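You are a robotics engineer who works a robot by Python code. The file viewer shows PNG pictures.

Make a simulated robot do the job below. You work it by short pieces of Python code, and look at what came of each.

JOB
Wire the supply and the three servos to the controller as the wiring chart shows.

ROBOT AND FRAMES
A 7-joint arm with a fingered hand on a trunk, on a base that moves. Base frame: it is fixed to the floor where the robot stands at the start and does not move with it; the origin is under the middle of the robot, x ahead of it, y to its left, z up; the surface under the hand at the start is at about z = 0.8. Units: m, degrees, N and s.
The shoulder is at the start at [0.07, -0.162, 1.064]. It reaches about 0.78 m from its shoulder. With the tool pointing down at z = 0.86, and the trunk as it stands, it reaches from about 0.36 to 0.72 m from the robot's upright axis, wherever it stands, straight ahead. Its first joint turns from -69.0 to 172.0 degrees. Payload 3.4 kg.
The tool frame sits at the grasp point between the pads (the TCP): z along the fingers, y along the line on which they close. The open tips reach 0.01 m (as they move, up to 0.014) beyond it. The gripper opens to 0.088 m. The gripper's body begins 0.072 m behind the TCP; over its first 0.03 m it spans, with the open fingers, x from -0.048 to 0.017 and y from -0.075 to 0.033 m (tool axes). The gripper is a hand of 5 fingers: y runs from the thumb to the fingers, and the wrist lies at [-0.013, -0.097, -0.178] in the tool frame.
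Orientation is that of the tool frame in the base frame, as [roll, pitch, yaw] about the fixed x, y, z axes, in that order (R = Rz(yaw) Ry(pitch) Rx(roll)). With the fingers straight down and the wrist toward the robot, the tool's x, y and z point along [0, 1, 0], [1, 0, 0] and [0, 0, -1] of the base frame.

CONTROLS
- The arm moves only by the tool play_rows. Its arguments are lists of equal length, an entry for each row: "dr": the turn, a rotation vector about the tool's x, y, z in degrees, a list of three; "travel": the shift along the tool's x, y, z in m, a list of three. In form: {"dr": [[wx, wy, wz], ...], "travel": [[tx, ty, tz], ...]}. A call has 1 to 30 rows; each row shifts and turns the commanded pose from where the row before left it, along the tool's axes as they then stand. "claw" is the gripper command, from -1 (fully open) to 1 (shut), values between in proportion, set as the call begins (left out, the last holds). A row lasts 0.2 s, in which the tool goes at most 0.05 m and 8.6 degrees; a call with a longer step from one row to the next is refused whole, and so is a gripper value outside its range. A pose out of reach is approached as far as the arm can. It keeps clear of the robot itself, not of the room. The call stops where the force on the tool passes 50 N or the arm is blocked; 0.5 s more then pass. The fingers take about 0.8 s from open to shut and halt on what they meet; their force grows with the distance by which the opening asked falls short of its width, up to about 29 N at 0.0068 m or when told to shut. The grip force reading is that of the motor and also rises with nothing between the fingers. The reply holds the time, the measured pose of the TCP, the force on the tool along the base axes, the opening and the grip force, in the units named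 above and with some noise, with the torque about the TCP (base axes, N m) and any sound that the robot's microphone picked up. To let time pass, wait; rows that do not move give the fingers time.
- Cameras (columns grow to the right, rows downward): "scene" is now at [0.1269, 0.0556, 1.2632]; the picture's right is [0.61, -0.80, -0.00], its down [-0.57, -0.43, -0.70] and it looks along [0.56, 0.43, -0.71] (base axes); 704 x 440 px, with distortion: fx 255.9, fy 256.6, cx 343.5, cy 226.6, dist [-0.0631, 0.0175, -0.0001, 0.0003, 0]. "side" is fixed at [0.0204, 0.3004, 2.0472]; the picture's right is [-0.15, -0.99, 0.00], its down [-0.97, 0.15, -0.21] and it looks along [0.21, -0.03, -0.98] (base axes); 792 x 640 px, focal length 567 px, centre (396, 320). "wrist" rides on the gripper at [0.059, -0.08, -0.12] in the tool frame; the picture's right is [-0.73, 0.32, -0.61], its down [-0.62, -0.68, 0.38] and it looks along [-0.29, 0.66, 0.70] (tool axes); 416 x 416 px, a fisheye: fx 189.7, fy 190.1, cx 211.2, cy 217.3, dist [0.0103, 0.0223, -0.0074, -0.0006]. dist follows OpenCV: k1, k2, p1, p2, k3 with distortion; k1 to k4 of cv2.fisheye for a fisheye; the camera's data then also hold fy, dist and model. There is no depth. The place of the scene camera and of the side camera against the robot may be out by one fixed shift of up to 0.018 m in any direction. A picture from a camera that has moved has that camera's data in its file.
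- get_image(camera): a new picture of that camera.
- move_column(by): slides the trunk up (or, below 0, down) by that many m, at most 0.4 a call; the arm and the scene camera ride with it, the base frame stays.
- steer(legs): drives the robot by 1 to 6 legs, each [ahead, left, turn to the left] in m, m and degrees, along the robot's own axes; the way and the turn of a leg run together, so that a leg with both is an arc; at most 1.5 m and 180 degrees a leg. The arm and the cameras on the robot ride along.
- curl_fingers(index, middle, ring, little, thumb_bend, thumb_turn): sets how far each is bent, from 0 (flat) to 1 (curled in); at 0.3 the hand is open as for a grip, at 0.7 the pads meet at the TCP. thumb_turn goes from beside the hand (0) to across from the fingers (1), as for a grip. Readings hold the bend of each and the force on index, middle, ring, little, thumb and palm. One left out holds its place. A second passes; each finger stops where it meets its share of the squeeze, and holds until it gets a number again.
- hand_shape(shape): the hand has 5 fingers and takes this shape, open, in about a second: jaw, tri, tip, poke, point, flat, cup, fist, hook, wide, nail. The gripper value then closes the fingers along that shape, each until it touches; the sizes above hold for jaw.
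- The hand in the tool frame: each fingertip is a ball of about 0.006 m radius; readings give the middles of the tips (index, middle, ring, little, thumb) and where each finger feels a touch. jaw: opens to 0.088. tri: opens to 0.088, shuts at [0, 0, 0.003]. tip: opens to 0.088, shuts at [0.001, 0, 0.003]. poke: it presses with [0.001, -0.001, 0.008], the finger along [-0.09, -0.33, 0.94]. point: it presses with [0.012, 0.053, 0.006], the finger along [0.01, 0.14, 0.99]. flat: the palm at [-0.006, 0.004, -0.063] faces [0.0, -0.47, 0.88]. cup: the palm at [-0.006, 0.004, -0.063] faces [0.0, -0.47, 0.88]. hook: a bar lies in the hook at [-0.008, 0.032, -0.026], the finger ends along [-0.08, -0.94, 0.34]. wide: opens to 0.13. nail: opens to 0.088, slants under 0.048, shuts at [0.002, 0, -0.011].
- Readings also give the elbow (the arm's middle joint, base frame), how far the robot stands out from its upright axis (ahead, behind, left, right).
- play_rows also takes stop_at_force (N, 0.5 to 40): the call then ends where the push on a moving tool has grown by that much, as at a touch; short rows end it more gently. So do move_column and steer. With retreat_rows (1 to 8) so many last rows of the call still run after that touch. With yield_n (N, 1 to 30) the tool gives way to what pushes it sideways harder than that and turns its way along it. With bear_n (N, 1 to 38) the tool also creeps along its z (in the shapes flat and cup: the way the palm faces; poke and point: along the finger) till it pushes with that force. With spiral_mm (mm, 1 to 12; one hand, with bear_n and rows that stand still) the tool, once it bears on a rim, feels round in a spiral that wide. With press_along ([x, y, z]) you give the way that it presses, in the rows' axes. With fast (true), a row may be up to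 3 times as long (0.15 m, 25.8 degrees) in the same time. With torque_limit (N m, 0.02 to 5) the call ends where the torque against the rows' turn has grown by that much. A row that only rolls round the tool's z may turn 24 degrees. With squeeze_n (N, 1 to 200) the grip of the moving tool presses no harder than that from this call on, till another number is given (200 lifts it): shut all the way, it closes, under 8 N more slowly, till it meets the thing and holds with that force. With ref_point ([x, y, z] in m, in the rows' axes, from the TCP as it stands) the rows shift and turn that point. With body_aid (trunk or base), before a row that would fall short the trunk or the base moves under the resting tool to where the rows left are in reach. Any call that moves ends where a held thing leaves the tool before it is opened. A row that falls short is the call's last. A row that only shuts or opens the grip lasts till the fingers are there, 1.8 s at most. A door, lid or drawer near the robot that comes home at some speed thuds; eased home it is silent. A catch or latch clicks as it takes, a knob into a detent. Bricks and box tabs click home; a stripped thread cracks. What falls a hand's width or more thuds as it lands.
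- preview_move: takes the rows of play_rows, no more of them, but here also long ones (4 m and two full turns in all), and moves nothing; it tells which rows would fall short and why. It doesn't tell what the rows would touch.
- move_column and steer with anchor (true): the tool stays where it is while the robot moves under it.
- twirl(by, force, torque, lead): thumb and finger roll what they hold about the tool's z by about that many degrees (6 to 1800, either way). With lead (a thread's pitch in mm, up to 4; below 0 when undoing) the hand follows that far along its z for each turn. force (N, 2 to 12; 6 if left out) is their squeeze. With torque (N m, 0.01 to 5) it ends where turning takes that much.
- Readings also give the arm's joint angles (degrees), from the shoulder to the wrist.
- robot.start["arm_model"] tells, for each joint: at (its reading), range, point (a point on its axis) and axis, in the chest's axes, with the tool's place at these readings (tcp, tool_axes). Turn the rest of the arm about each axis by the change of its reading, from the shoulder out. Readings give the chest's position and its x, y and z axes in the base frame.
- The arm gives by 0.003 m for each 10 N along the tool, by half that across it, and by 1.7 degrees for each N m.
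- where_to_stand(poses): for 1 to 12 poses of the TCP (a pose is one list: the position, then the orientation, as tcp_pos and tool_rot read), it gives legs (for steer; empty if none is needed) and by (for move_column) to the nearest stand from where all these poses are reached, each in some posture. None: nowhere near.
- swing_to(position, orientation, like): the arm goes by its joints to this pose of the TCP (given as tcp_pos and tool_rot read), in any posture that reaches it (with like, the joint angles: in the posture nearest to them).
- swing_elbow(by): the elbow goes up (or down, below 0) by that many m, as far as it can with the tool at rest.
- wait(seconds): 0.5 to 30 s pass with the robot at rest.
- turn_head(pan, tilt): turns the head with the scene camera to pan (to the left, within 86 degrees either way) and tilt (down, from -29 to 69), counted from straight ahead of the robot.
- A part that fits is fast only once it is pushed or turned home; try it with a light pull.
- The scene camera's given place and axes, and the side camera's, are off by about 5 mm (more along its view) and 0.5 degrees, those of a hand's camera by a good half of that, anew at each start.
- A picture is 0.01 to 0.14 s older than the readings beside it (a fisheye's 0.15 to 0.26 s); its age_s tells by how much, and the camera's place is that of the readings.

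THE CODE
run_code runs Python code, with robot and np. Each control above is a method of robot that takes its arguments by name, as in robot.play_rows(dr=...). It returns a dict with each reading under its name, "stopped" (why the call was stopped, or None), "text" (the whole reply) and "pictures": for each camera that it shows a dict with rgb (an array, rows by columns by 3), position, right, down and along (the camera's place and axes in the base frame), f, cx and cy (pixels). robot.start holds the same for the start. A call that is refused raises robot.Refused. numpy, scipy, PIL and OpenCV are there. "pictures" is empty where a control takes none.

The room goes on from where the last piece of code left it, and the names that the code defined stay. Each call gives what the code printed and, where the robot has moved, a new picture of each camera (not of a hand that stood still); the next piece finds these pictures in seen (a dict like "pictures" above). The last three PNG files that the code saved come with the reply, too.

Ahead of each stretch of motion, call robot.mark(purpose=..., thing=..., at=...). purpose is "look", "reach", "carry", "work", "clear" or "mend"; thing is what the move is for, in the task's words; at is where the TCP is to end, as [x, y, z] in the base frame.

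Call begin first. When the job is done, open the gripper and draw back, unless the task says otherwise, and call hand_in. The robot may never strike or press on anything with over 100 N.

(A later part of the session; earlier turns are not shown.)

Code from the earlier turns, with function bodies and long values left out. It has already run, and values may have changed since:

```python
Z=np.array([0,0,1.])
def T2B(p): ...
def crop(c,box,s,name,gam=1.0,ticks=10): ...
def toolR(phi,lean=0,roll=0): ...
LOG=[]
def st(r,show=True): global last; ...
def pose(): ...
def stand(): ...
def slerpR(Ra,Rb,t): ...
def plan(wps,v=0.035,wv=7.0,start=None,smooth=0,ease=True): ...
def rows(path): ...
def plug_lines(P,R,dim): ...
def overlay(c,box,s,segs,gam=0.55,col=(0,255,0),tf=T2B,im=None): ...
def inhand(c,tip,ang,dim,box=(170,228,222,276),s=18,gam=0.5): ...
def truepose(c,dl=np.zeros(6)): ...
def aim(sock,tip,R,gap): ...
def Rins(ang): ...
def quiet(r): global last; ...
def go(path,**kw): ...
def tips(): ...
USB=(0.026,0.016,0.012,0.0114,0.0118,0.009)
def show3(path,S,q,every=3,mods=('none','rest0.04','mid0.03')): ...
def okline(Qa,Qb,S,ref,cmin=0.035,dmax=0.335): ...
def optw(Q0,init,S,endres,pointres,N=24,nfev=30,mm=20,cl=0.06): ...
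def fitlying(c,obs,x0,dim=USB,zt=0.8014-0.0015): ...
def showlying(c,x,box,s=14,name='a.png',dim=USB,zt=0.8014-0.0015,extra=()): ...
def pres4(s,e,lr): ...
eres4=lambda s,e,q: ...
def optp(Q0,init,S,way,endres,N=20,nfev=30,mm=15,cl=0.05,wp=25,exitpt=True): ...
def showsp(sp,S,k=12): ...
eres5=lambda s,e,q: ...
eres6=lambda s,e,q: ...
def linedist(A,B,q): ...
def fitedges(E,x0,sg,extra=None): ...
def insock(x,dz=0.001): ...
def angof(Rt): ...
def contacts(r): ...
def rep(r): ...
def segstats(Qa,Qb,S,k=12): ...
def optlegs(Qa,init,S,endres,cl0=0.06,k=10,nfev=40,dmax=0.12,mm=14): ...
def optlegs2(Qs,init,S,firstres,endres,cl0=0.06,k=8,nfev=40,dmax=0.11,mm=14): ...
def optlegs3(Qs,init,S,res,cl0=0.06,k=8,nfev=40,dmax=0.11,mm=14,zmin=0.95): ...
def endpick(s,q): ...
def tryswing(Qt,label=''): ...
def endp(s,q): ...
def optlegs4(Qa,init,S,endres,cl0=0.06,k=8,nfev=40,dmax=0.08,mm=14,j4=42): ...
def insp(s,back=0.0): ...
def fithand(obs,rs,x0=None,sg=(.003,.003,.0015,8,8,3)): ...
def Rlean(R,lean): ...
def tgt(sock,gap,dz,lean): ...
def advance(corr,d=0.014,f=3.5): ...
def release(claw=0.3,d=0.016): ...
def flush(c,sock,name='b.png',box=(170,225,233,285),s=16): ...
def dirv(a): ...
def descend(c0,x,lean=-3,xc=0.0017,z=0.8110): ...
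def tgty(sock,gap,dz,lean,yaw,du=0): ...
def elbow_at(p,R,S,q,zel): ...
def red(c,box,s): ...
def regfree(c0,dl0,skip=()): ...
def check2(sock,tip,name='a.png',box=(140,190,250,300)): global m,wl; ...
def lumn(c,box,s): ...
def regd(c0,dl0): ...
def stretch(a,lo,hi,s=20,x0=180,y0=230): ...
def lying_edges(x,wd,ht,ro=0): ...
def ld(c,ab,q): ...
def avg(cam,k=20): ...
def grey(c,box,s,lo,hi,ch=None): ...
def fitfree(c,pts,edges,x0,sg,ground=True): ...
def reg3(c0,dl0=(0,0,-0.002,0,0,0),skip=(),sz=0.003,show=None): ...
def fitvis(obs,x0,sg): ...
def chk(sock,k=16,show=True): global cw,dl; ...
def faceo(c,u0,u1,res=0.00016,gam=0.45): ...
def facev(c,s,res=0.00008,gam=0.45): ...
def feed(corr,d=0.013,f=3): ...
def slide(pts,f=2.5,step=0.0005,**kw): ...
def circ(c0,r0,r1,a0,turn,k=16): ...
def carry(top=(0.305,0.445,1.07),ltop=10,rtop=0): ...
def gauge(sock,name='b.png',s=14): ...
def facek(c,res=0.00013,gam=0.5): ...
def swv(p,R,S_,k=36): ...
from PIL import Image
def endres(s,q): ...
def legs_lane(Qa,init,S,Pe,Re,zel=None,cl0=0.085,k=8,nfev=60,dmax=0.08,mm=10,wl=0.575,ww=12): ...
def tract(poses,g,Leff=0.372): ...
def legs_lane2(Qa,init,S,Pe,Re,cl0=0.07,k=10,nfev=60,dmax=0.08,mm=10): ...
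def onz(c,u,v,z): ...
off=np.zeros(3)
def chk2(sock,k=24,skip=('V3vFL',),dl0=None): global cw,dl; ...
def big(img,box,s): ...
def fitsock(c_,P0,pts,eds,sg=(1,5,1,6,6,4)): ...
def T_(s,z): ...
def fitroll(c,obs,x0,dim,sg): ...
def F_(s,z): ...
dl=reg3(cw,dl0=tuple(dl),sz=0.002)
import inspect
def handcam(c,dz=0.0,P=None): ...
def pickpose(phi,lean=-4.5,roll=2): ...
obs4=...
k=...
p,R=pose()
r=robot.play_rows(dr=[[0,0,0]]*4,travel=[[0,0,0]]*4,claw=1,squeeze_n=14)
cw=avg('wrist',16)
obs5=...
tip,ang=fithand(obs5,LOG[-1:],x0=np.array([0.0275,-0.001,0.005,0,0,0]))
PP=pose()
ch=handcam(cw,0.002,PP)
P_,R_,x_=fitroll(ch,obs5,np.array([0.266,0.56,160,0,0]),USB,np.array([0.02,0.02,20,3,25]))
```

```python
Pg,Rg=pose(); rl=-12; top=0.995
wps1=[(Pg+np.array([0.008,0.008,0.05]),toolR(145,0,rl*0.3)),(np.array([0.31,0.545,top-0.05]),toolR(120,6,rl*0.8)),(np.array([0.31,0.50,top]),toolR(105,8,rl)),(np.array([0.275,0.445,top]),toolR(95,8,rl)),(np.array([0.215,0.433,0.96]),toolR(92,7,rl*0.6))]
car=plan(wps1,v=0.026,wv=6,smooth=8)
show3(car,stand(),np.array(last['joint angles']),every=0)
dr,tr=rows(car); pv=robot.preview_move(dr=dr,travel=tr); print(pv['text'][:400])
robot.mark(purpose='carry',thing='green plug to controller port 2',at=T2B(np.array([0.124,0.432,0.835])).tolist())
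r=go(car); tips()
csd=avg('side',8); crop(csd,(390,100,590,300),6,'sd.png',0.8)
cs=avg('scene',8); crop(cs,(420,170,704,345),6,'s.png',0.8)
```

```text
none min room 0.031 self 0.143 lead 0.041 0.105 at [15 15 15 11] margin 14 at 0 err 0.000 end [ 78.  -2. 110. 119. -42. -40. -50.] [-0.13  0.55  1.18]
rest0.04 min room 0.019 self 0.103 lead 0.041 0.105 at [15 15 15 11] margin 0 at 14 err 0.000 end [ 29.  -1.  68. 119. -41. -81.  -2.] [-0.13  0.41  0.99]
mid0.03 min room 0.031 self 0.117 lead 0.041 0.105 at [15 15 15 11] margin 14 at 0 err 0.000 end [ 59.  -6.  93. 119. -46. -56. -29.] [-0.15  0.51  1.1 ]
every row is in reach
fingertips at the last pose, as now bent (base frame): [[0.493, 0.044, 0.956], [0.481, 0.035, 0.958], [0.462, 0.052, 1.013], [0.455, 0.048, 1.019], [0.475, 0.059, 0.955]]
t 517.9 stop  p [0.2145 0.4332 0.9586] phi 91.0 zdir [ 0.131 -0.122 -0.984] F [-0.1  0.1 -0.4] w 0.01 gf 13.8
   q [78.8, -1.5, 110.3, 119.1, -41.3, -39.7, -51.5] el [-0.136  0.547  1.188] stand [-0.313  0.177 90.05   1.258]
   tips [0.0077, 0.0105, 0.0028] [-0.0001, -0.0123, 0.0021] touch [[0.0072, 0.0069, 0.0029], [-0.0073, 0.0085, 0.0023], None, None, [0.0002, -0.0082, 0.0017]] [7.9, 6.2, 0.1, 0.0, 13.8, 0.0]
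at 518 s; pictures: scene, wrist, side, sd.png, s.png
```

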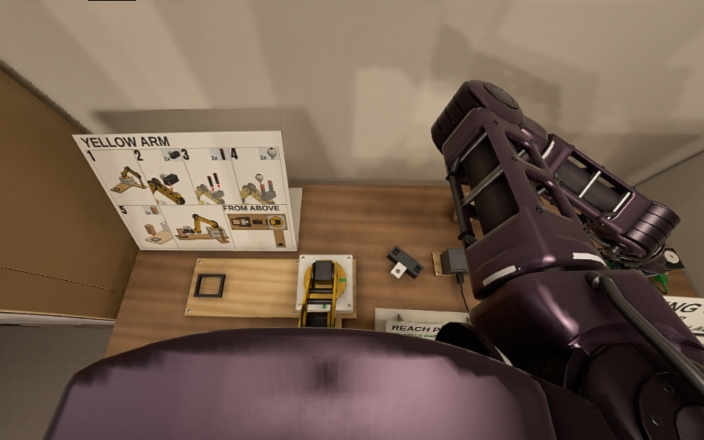

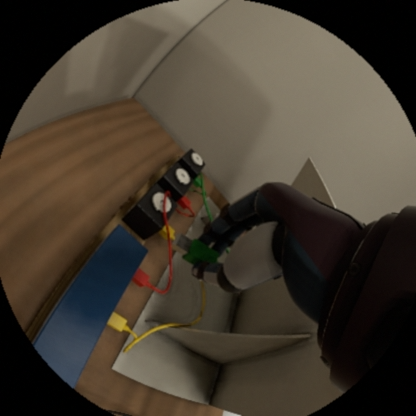

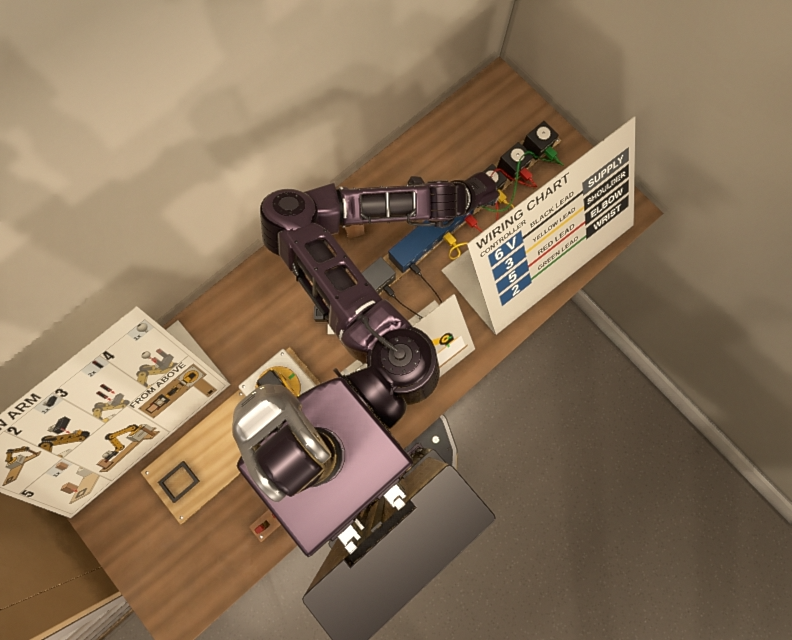

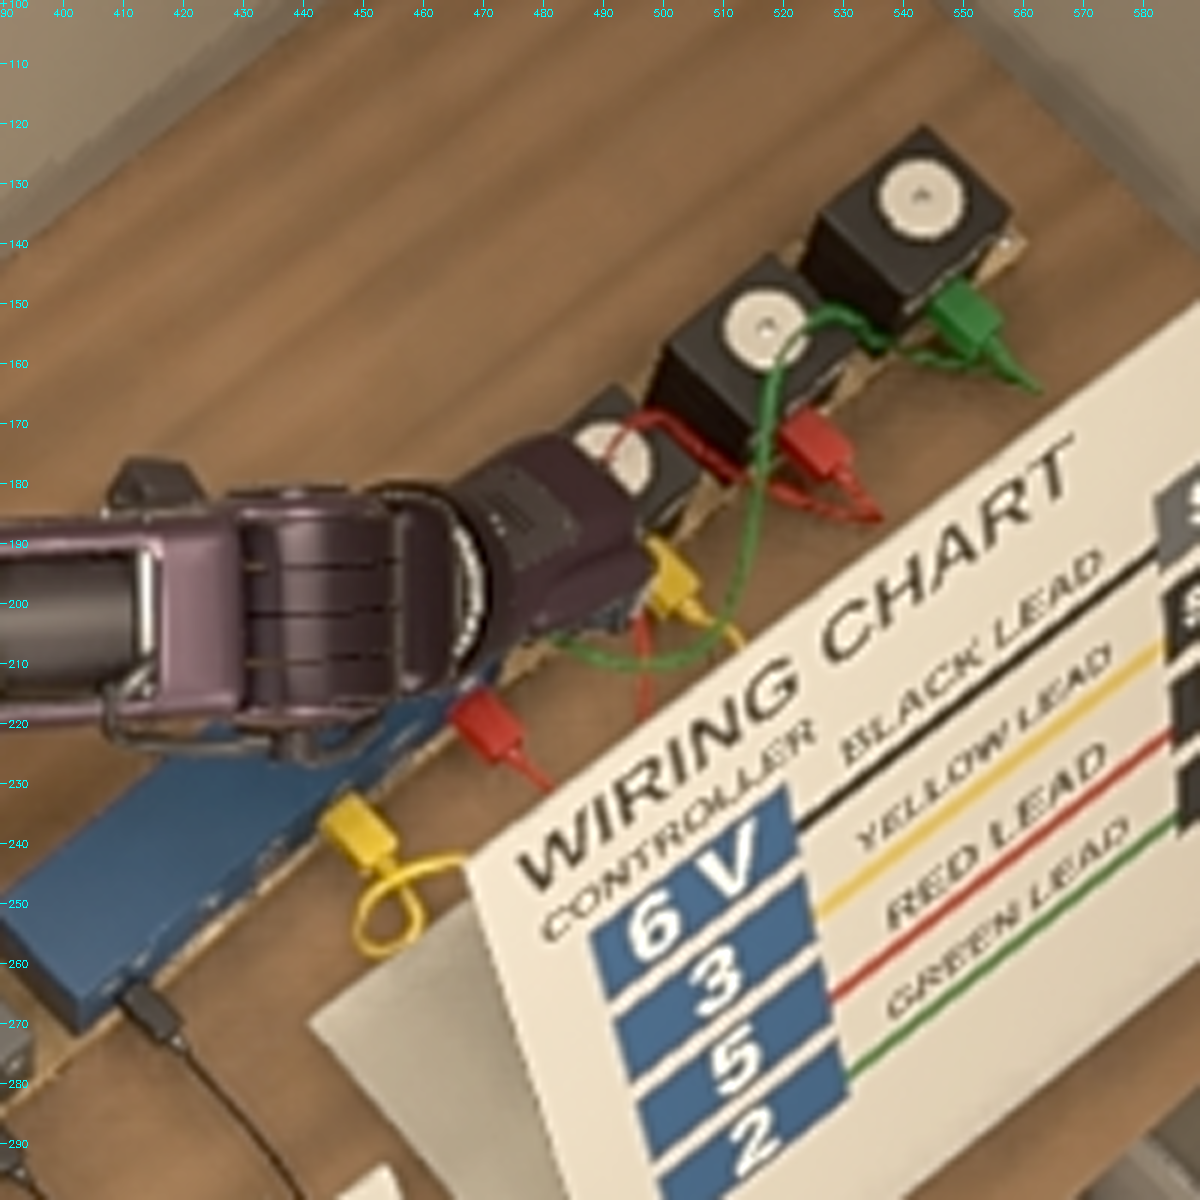

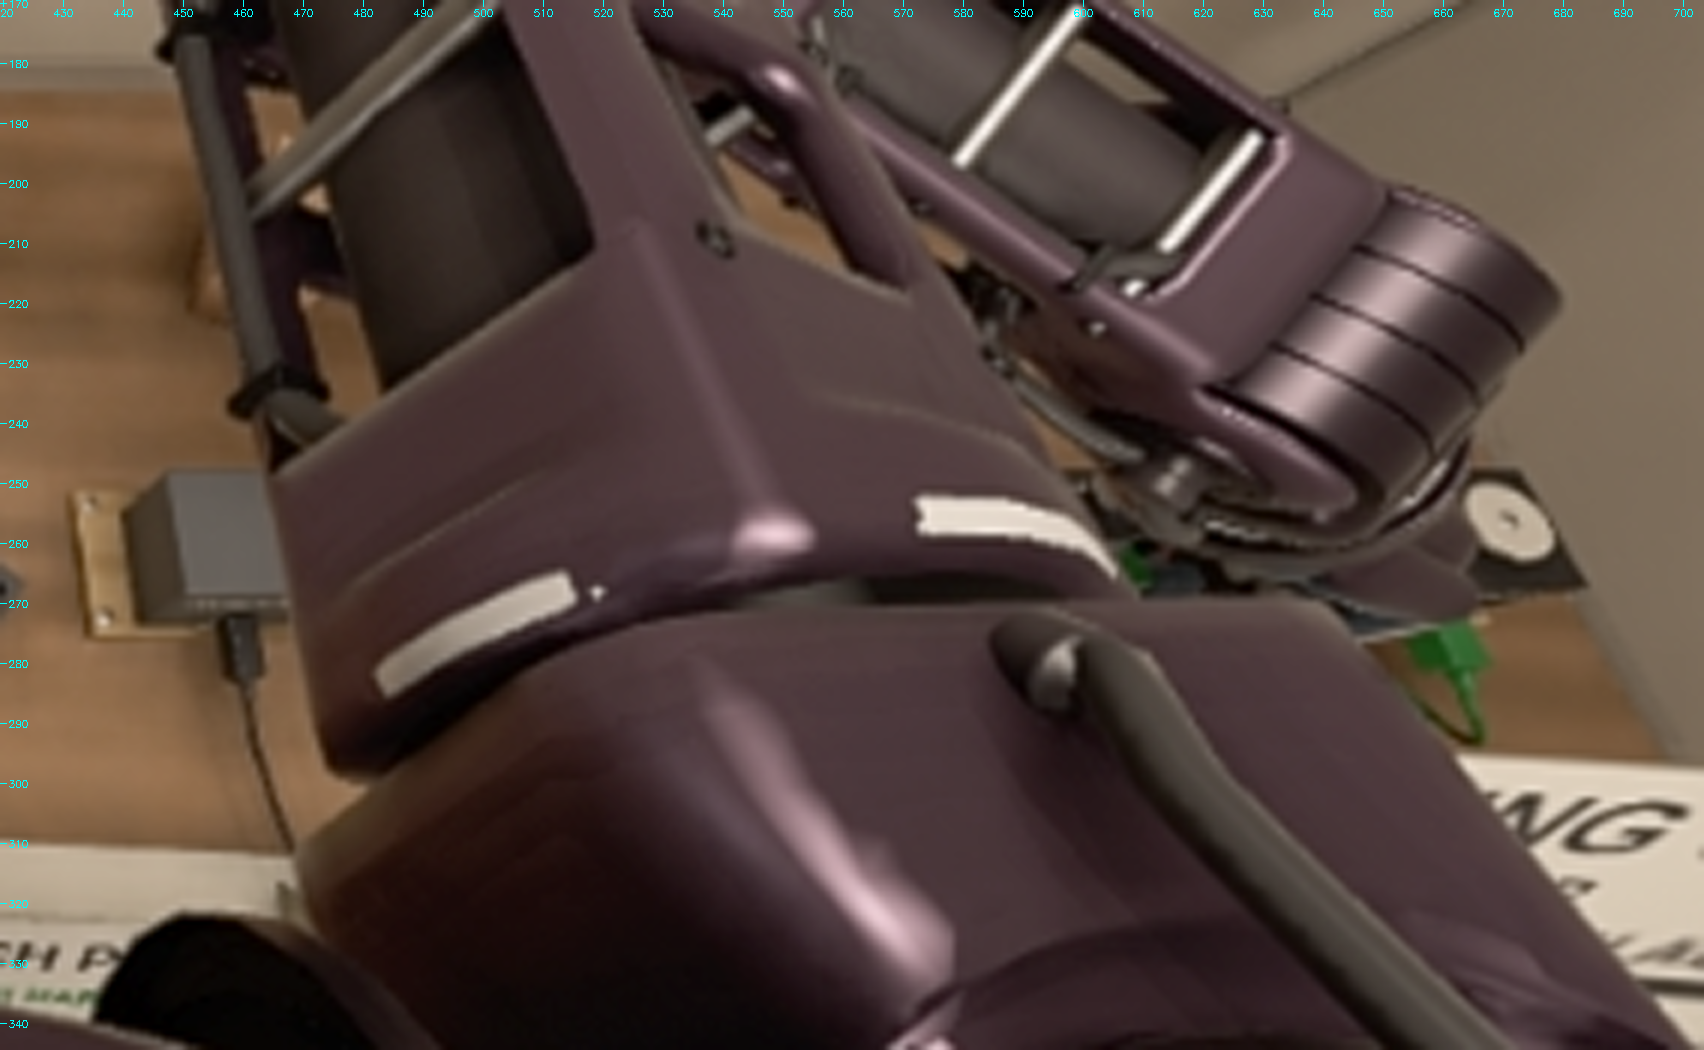

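```python
cw=avg('wrist',24)
Image.fromarray(np.hstack([crop(cw,(165,220,230,280),14,None,gam=0.45,ticks=5),inhand(cw,tip,ang,USB,box=(165,220,230,280),s=14,gam=0.45)])).save('a.png')
crop(cw,(20,130,340,416),5,'w.png',0.55,20)
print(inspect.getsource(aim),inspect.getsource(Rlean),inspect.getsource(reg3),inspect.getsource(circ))
print(off,dl)
```

```text
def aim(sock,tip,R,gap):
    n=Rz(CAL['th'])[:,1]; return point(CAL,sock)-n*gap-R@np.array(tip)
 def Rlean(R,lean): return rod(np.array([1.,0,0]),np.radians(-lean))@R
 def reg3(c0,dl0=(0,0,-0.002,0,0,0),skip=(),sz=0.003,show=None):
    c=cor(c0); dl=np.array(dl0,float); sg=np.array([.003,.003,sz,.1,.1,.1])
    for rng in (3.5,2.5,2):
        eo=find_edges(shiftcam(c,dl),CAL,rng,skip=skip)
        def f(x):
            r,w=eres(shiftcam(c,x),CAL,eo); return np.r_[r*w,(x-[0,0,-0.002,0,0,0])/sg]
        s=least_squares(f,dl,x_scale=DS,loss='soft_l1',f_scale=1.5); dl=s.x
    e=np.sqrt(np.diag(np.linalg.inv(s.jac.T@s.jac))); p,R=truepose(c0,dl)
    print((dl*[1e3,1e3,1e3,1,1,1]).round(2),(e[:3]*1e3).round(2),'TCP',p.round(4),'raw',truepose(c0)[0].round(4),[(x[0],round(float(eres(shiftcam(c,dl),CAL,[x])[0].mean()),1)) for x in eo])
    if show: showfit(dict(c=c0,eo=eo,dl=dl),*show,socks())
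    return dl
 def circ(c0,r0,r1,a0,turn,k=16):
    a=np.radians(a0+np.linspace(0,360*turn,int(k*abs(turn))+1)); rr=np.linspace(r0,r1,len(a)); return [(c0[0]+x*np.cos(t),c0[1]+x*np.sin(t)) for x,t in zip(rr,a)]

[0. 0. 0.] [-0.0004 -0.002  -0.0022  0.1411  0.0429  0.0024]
at 518 s; pictures: a.png, w.png
```

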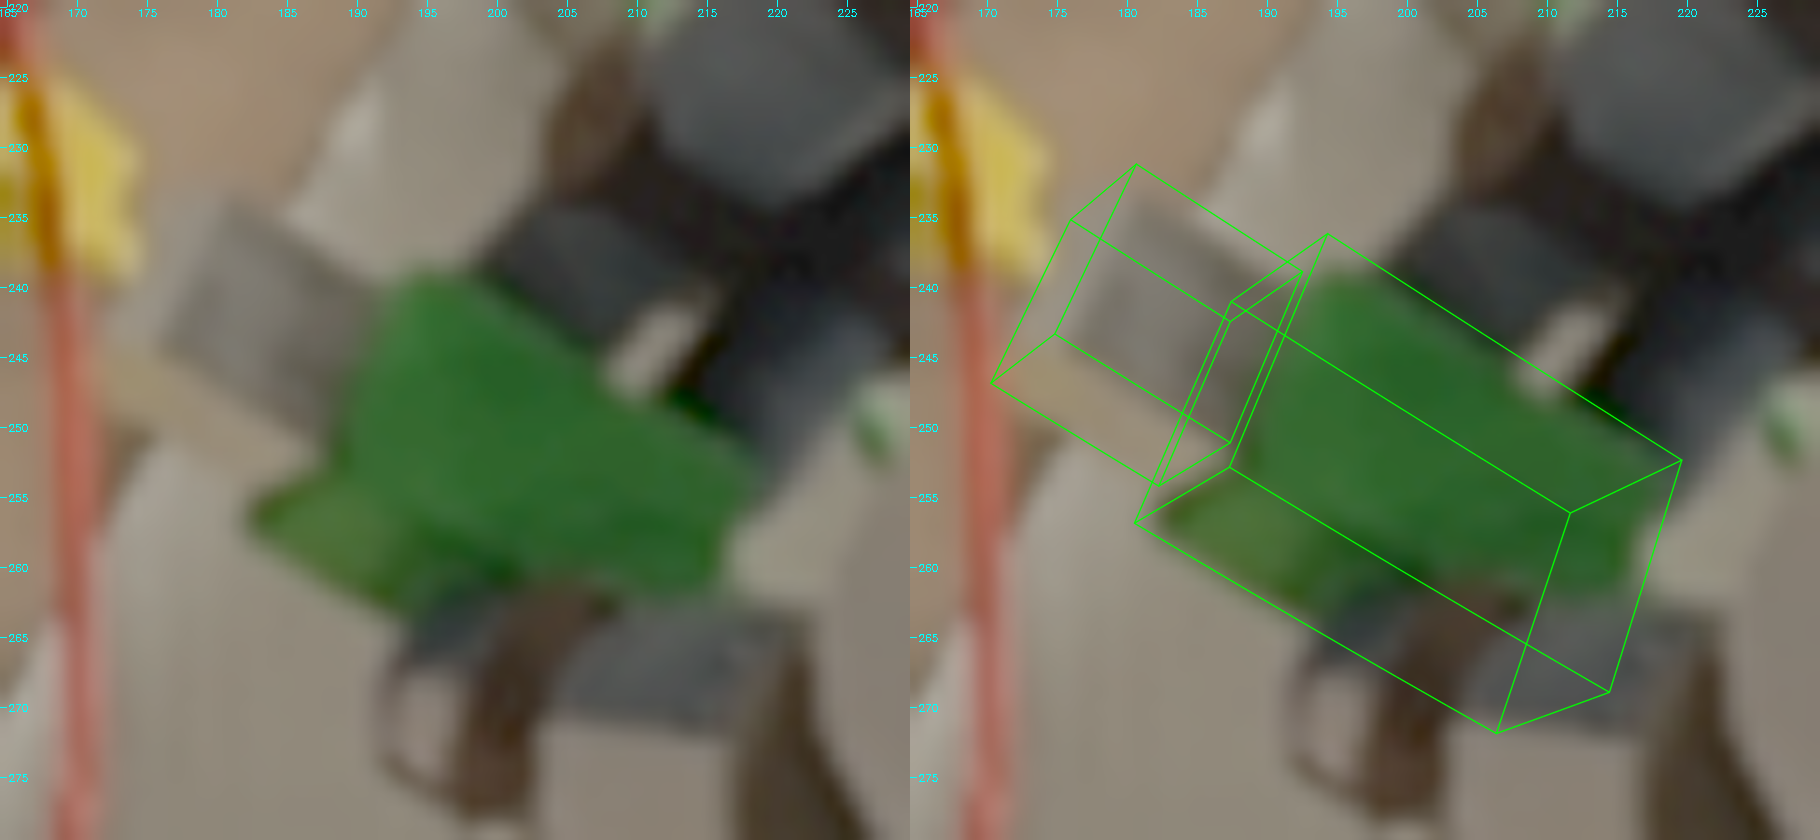

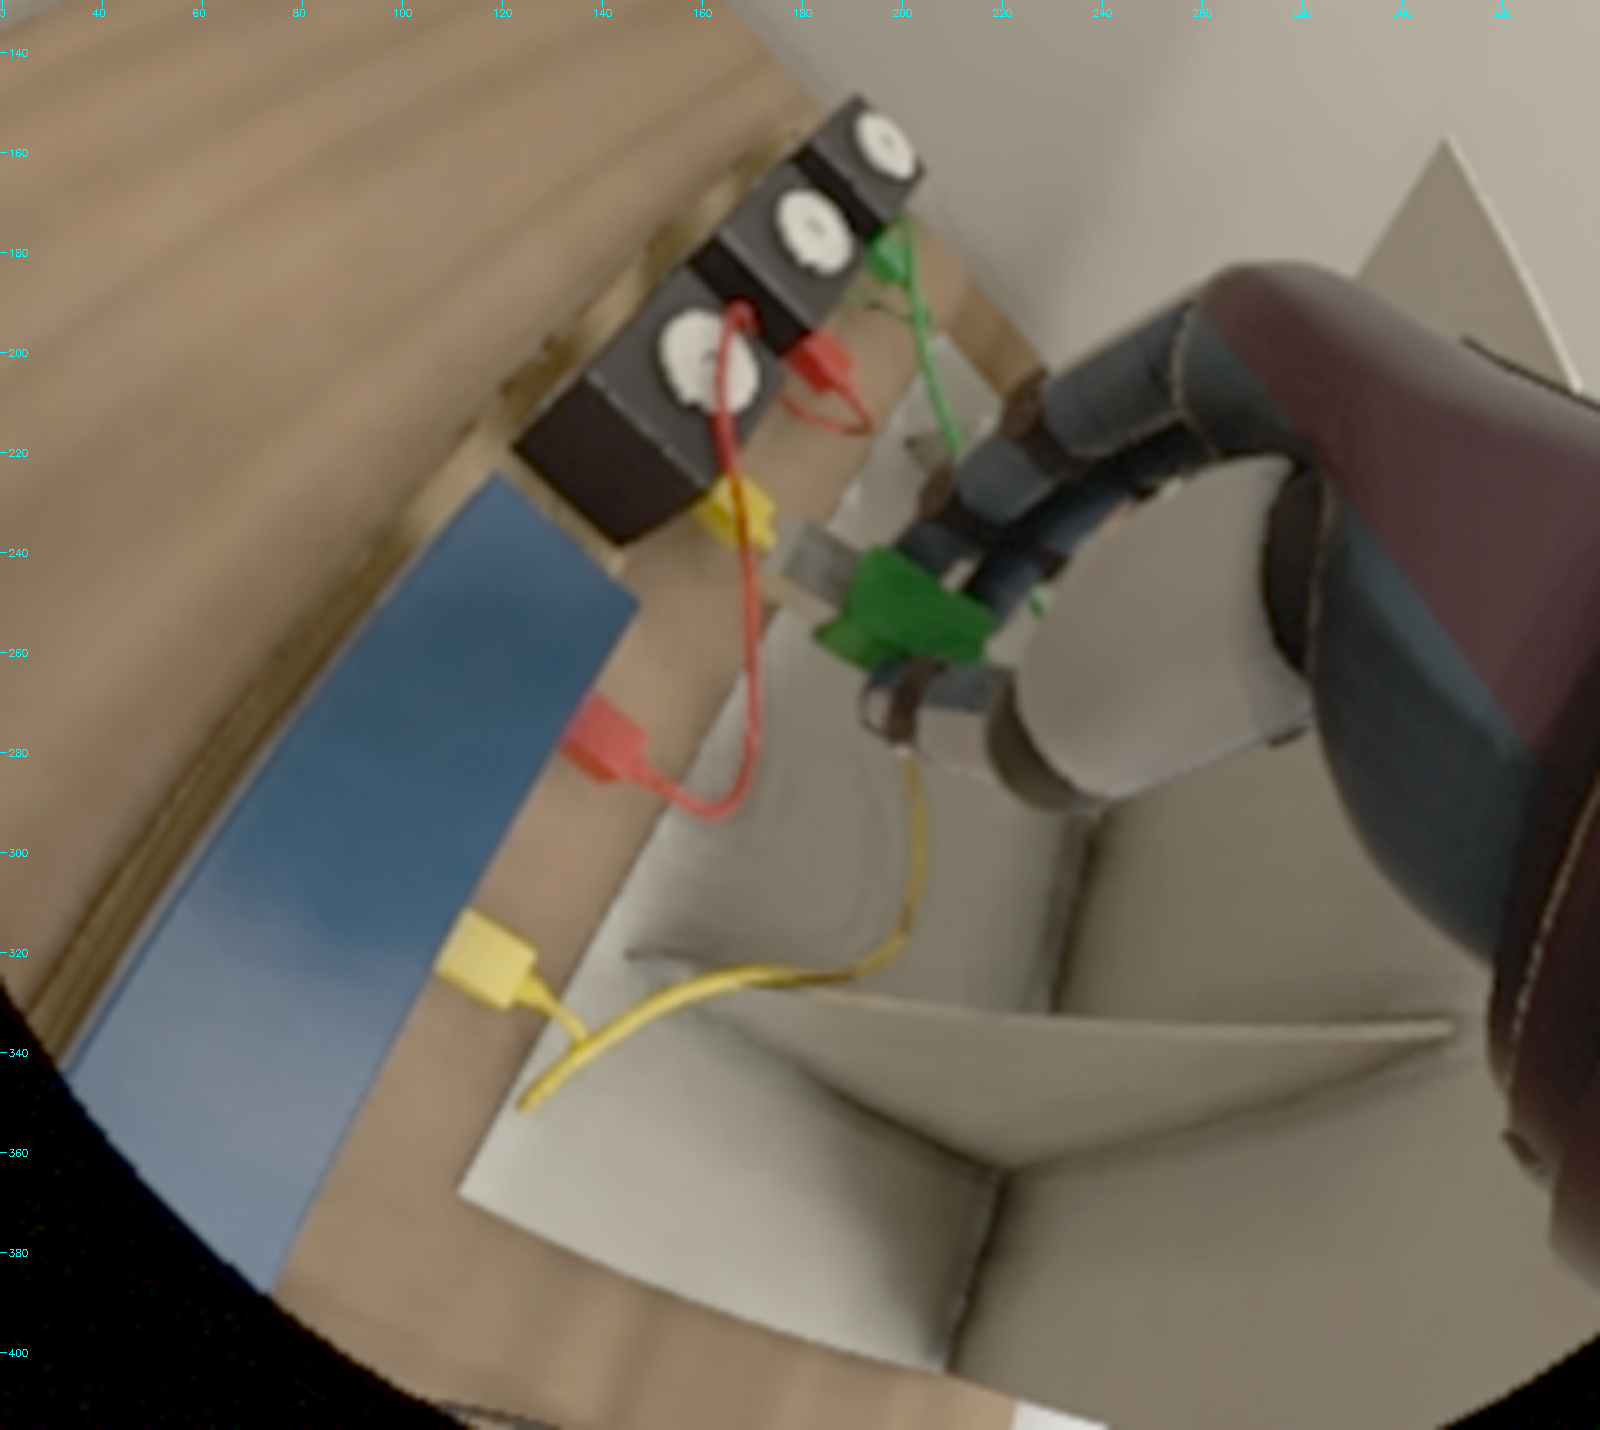

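```python
dl=reg3(cw,dl0=(0,0,-0.002,0,0,0),sz=0.002,skip=('V3vFL',),show=((20,130,240,400),5,'o.png'))
Ri=Rins(ang); off=np.zeros(3)
T,RTg=tgt('k2',0.008,0.001,0); T=T+np.array([0.0015,0,0])
st0=truepose(cw,dl); print(st0[0],pose()[0],T)
car=plan([(np.array([0.16,0.42,0.92]),toolR(90,5,0)),(T+np.array([0.002,-0.001,0.05]),slerpR(toolR(90,3,1),RTg,0.5)),(T+Z*0.02,RTg),(T,RTg)],start=st0,v=0.016,wv=4,smooth=8)
show3(car,stand(),np.array(last['joint angles']),every=0); print(len(car))
dr,tr=rows(car); pv=robot.preview_move(dr=dr,travel=tr); print(pv['text'][:100])
```

```text
[ 0.26  1.6   1.63 -0.03 -0.01  0.01] [0.53 0.48 0.85] TCP [0.217  0.435  0.9606] raw [0.2167 0.4334 0.9589] [('CtF', -0.0), ('CtR', 0.2), ('V1tF', -0.2), ('V1tL', 0.1), ('V1tR', -0.4), ('V1vFL', -0.3), ('V1bL', -0.2), ('V2tF', -0.3), ('V2tL', 0.5), ('V2tR', -0.5), ('V2vFL', -0.2), ('V3tL', 0.4)]
[0.217  0.435  0.9606] [0.2145 0.4332 0.9586] [0.1252 0.4129 0.835 ]
none min room 0.016 self 0.115 lead 0.028 0.106 at [ 5 11  1  0] margin 14 at 11 err 0.000 end [ 65.  -9. 126. 119. -16. -46. -48.] [-0.18  0.52  1.11]
rest0.04 min room 0.016 self 0.084 lead 0.028 0.106 at [ 5 11  1  0] margin 5 at 11 err 0.000 end [ 46. -18. 106. 119. -25. -55. -19.] [-0.22  0.46  1.04]
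mid0.03 min room 0.016 self 0.102 lead 0.028 0.106 at [ 5 11  1  0] margin 10 at 11 err 0.000 end [ 58. -13. 119. 119. -20. -49. -36.] [-0.2   0.5   1.08]
13
every row is in reach
fingertips at the last pose, as now bent (base frame): [[0.425, 0.111, 0.831],
at 518 s; pictures: scene, wrist, side, o.png
```

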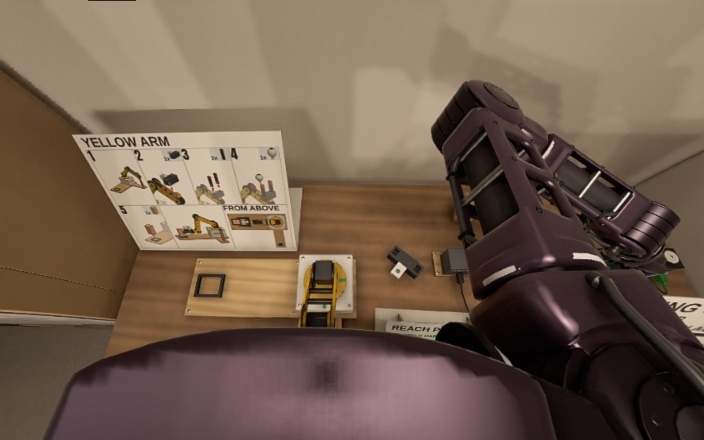

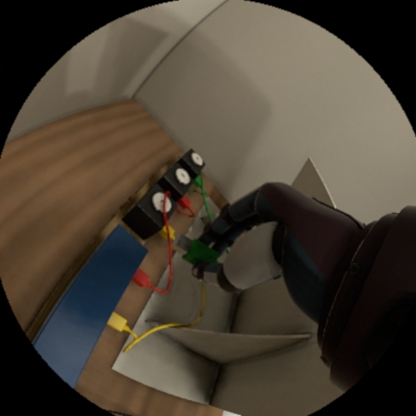

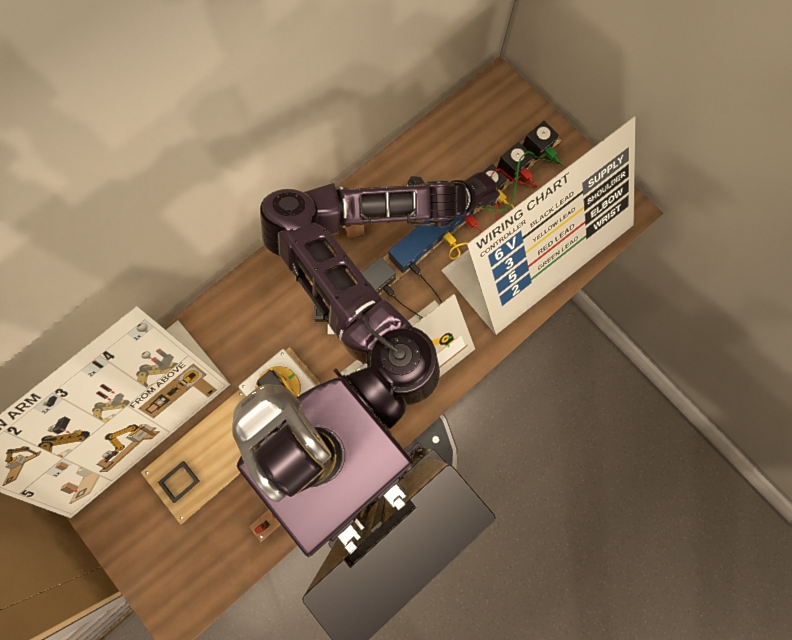

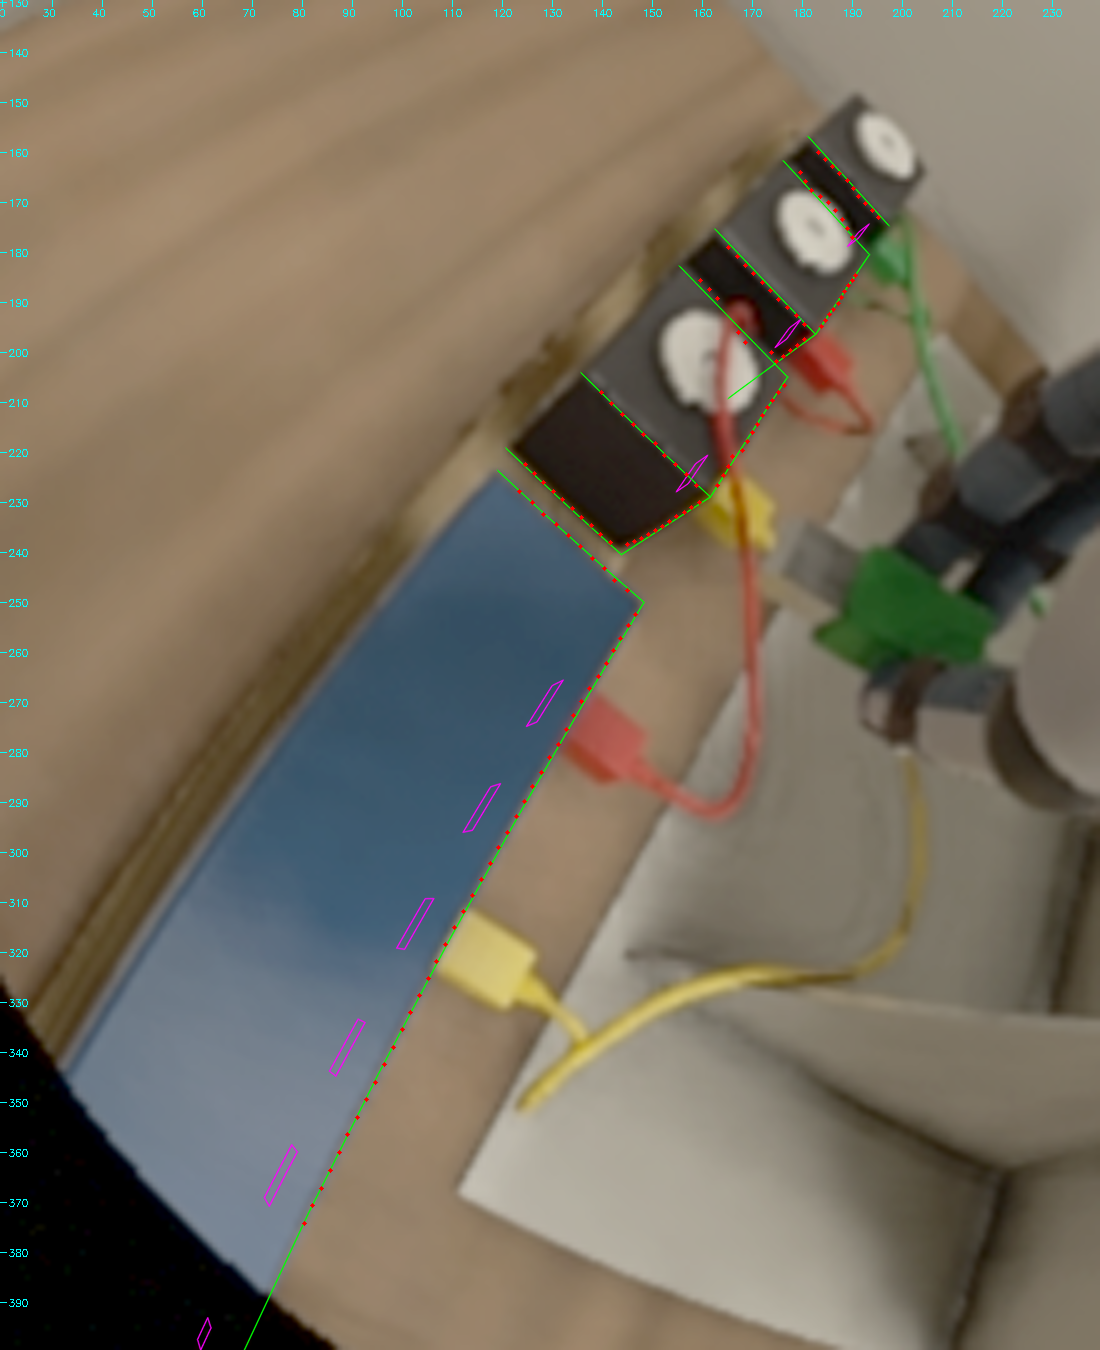

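```python
car=plan([(np.array([0.165,0.428,0.92]),toolR(90,6,0)),(T+np.array([0.004,0.003,0.052]),slerpR(toolR(90,5,1),RTg,0.4)),(T+Z*0.022,RTg),(T,RTg)],start=st0,v=0.016,wv=4,smooth=8)
show3(car,stand(),np.array(last['joint angles']),every=0,mods=('none',))
k=[i for i,x in enumerate(car) if x[0][2]<T[2]+0.035][0]
r=go(car[:k+1]); tips()
if not r['stopped'] and np.linalg.norm(r['wrist_force'])<4:
    r=go(car[k:],stop_at_force=5); tips()
e=chk2('k2',dl0=(0,0.001,0,0,0,0))
crop(cw,(60,130,340,380),5,'w.png',0.5,20)
csd=avg('side',8); crop(csd,(390,100,590,300),6,'sd.png',0.8)
```

```text
none min room 0.024 self 0.114 lead 0.030 0.106 at [ 5 11  1  0] margin 14 at 11 err 0.000 end [ 65.  -9. 126. 119. -17. -46. -47.] [-0.18  0.52  1.11]
t 520.7 stop  p [0.1228 0.4112 0.8563] phi 87.4 zdir [-0.018  0.055 -0.998] F [ 0.3 -0.3 -0.5] w 0.01 gf 13.8
   q [76.6, -1.8, 134.3, 123.6, -11.9, -45.1, -66.4] el [-0.143  0.542  1.166] stand [-0.312  0.177 90.05   1.259]
   tips [0.0077, 0.0105, 0.0028] [-0.0001, -0.0123, 0.0021] touch [[0.0077, 0.0076, 0.0023], [-0.0083, 0.0084, 0.0025], None, None, [0.0, -0.0078, 0.0021]] [7.7, 6.4, 0.1, 0.0, 13.9, 0.1]
t 522.0 stop  p [0.123  0.4124 0.8325] phi 87.3 zdir [-0.02   0.064 -0.998] F [-0.1  0.2  0.9] w 0.01 gf 14.0
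   q [73.5, -1.5, 136.1, 119.8, -8.9, -43.9, -66.6] el [-0.141  0.536  1.15 ] stand [-0.313  0.177 90.05   1.256]
   tips [0.0077, 0.0105, 0.0028] [-0.0001, -0.0123, 0.0021] touch [[0.0071, 0.0072, 0.0031], [-0.0081, 0.0073, 0.0029], None, None, [-0.0004, -0.0077, 0.0015]] [7.6, 6.3, 0.0, 0.1, 14.0, 0.0]
[-2.65  1.59 -2.5   0.02 -0.59 -0.12] [0.27 0.21 0.37] TCP [0.1235 0.4142 0.8328] raw [0.125  0.4127 0.8346] [('SvFR', -0.0), ('CtF', -0.0), ('CtB', -0.1), ('CtL', 0.1), ('CtR', -0.5), ('V1tF', -0.3), ('V1tB', 0.3), ('V1tL', 0.0), ('V1tR', -0.1), ('V1vFL', -0.4), ('V1vBL', 0.2), ('V2tF', -0.1), ('V2tB', 0.1), ('V2tL', 0.6), ('V2tR', 0.5)]
tip-socket (u,w,z) [-0.2 -6.7 -0.6] roll,pitch,yaw [-0.2  0.2  0.3]
at 522 s; pictures: scene, wrist, side, a.png, w.png, sd.png
```

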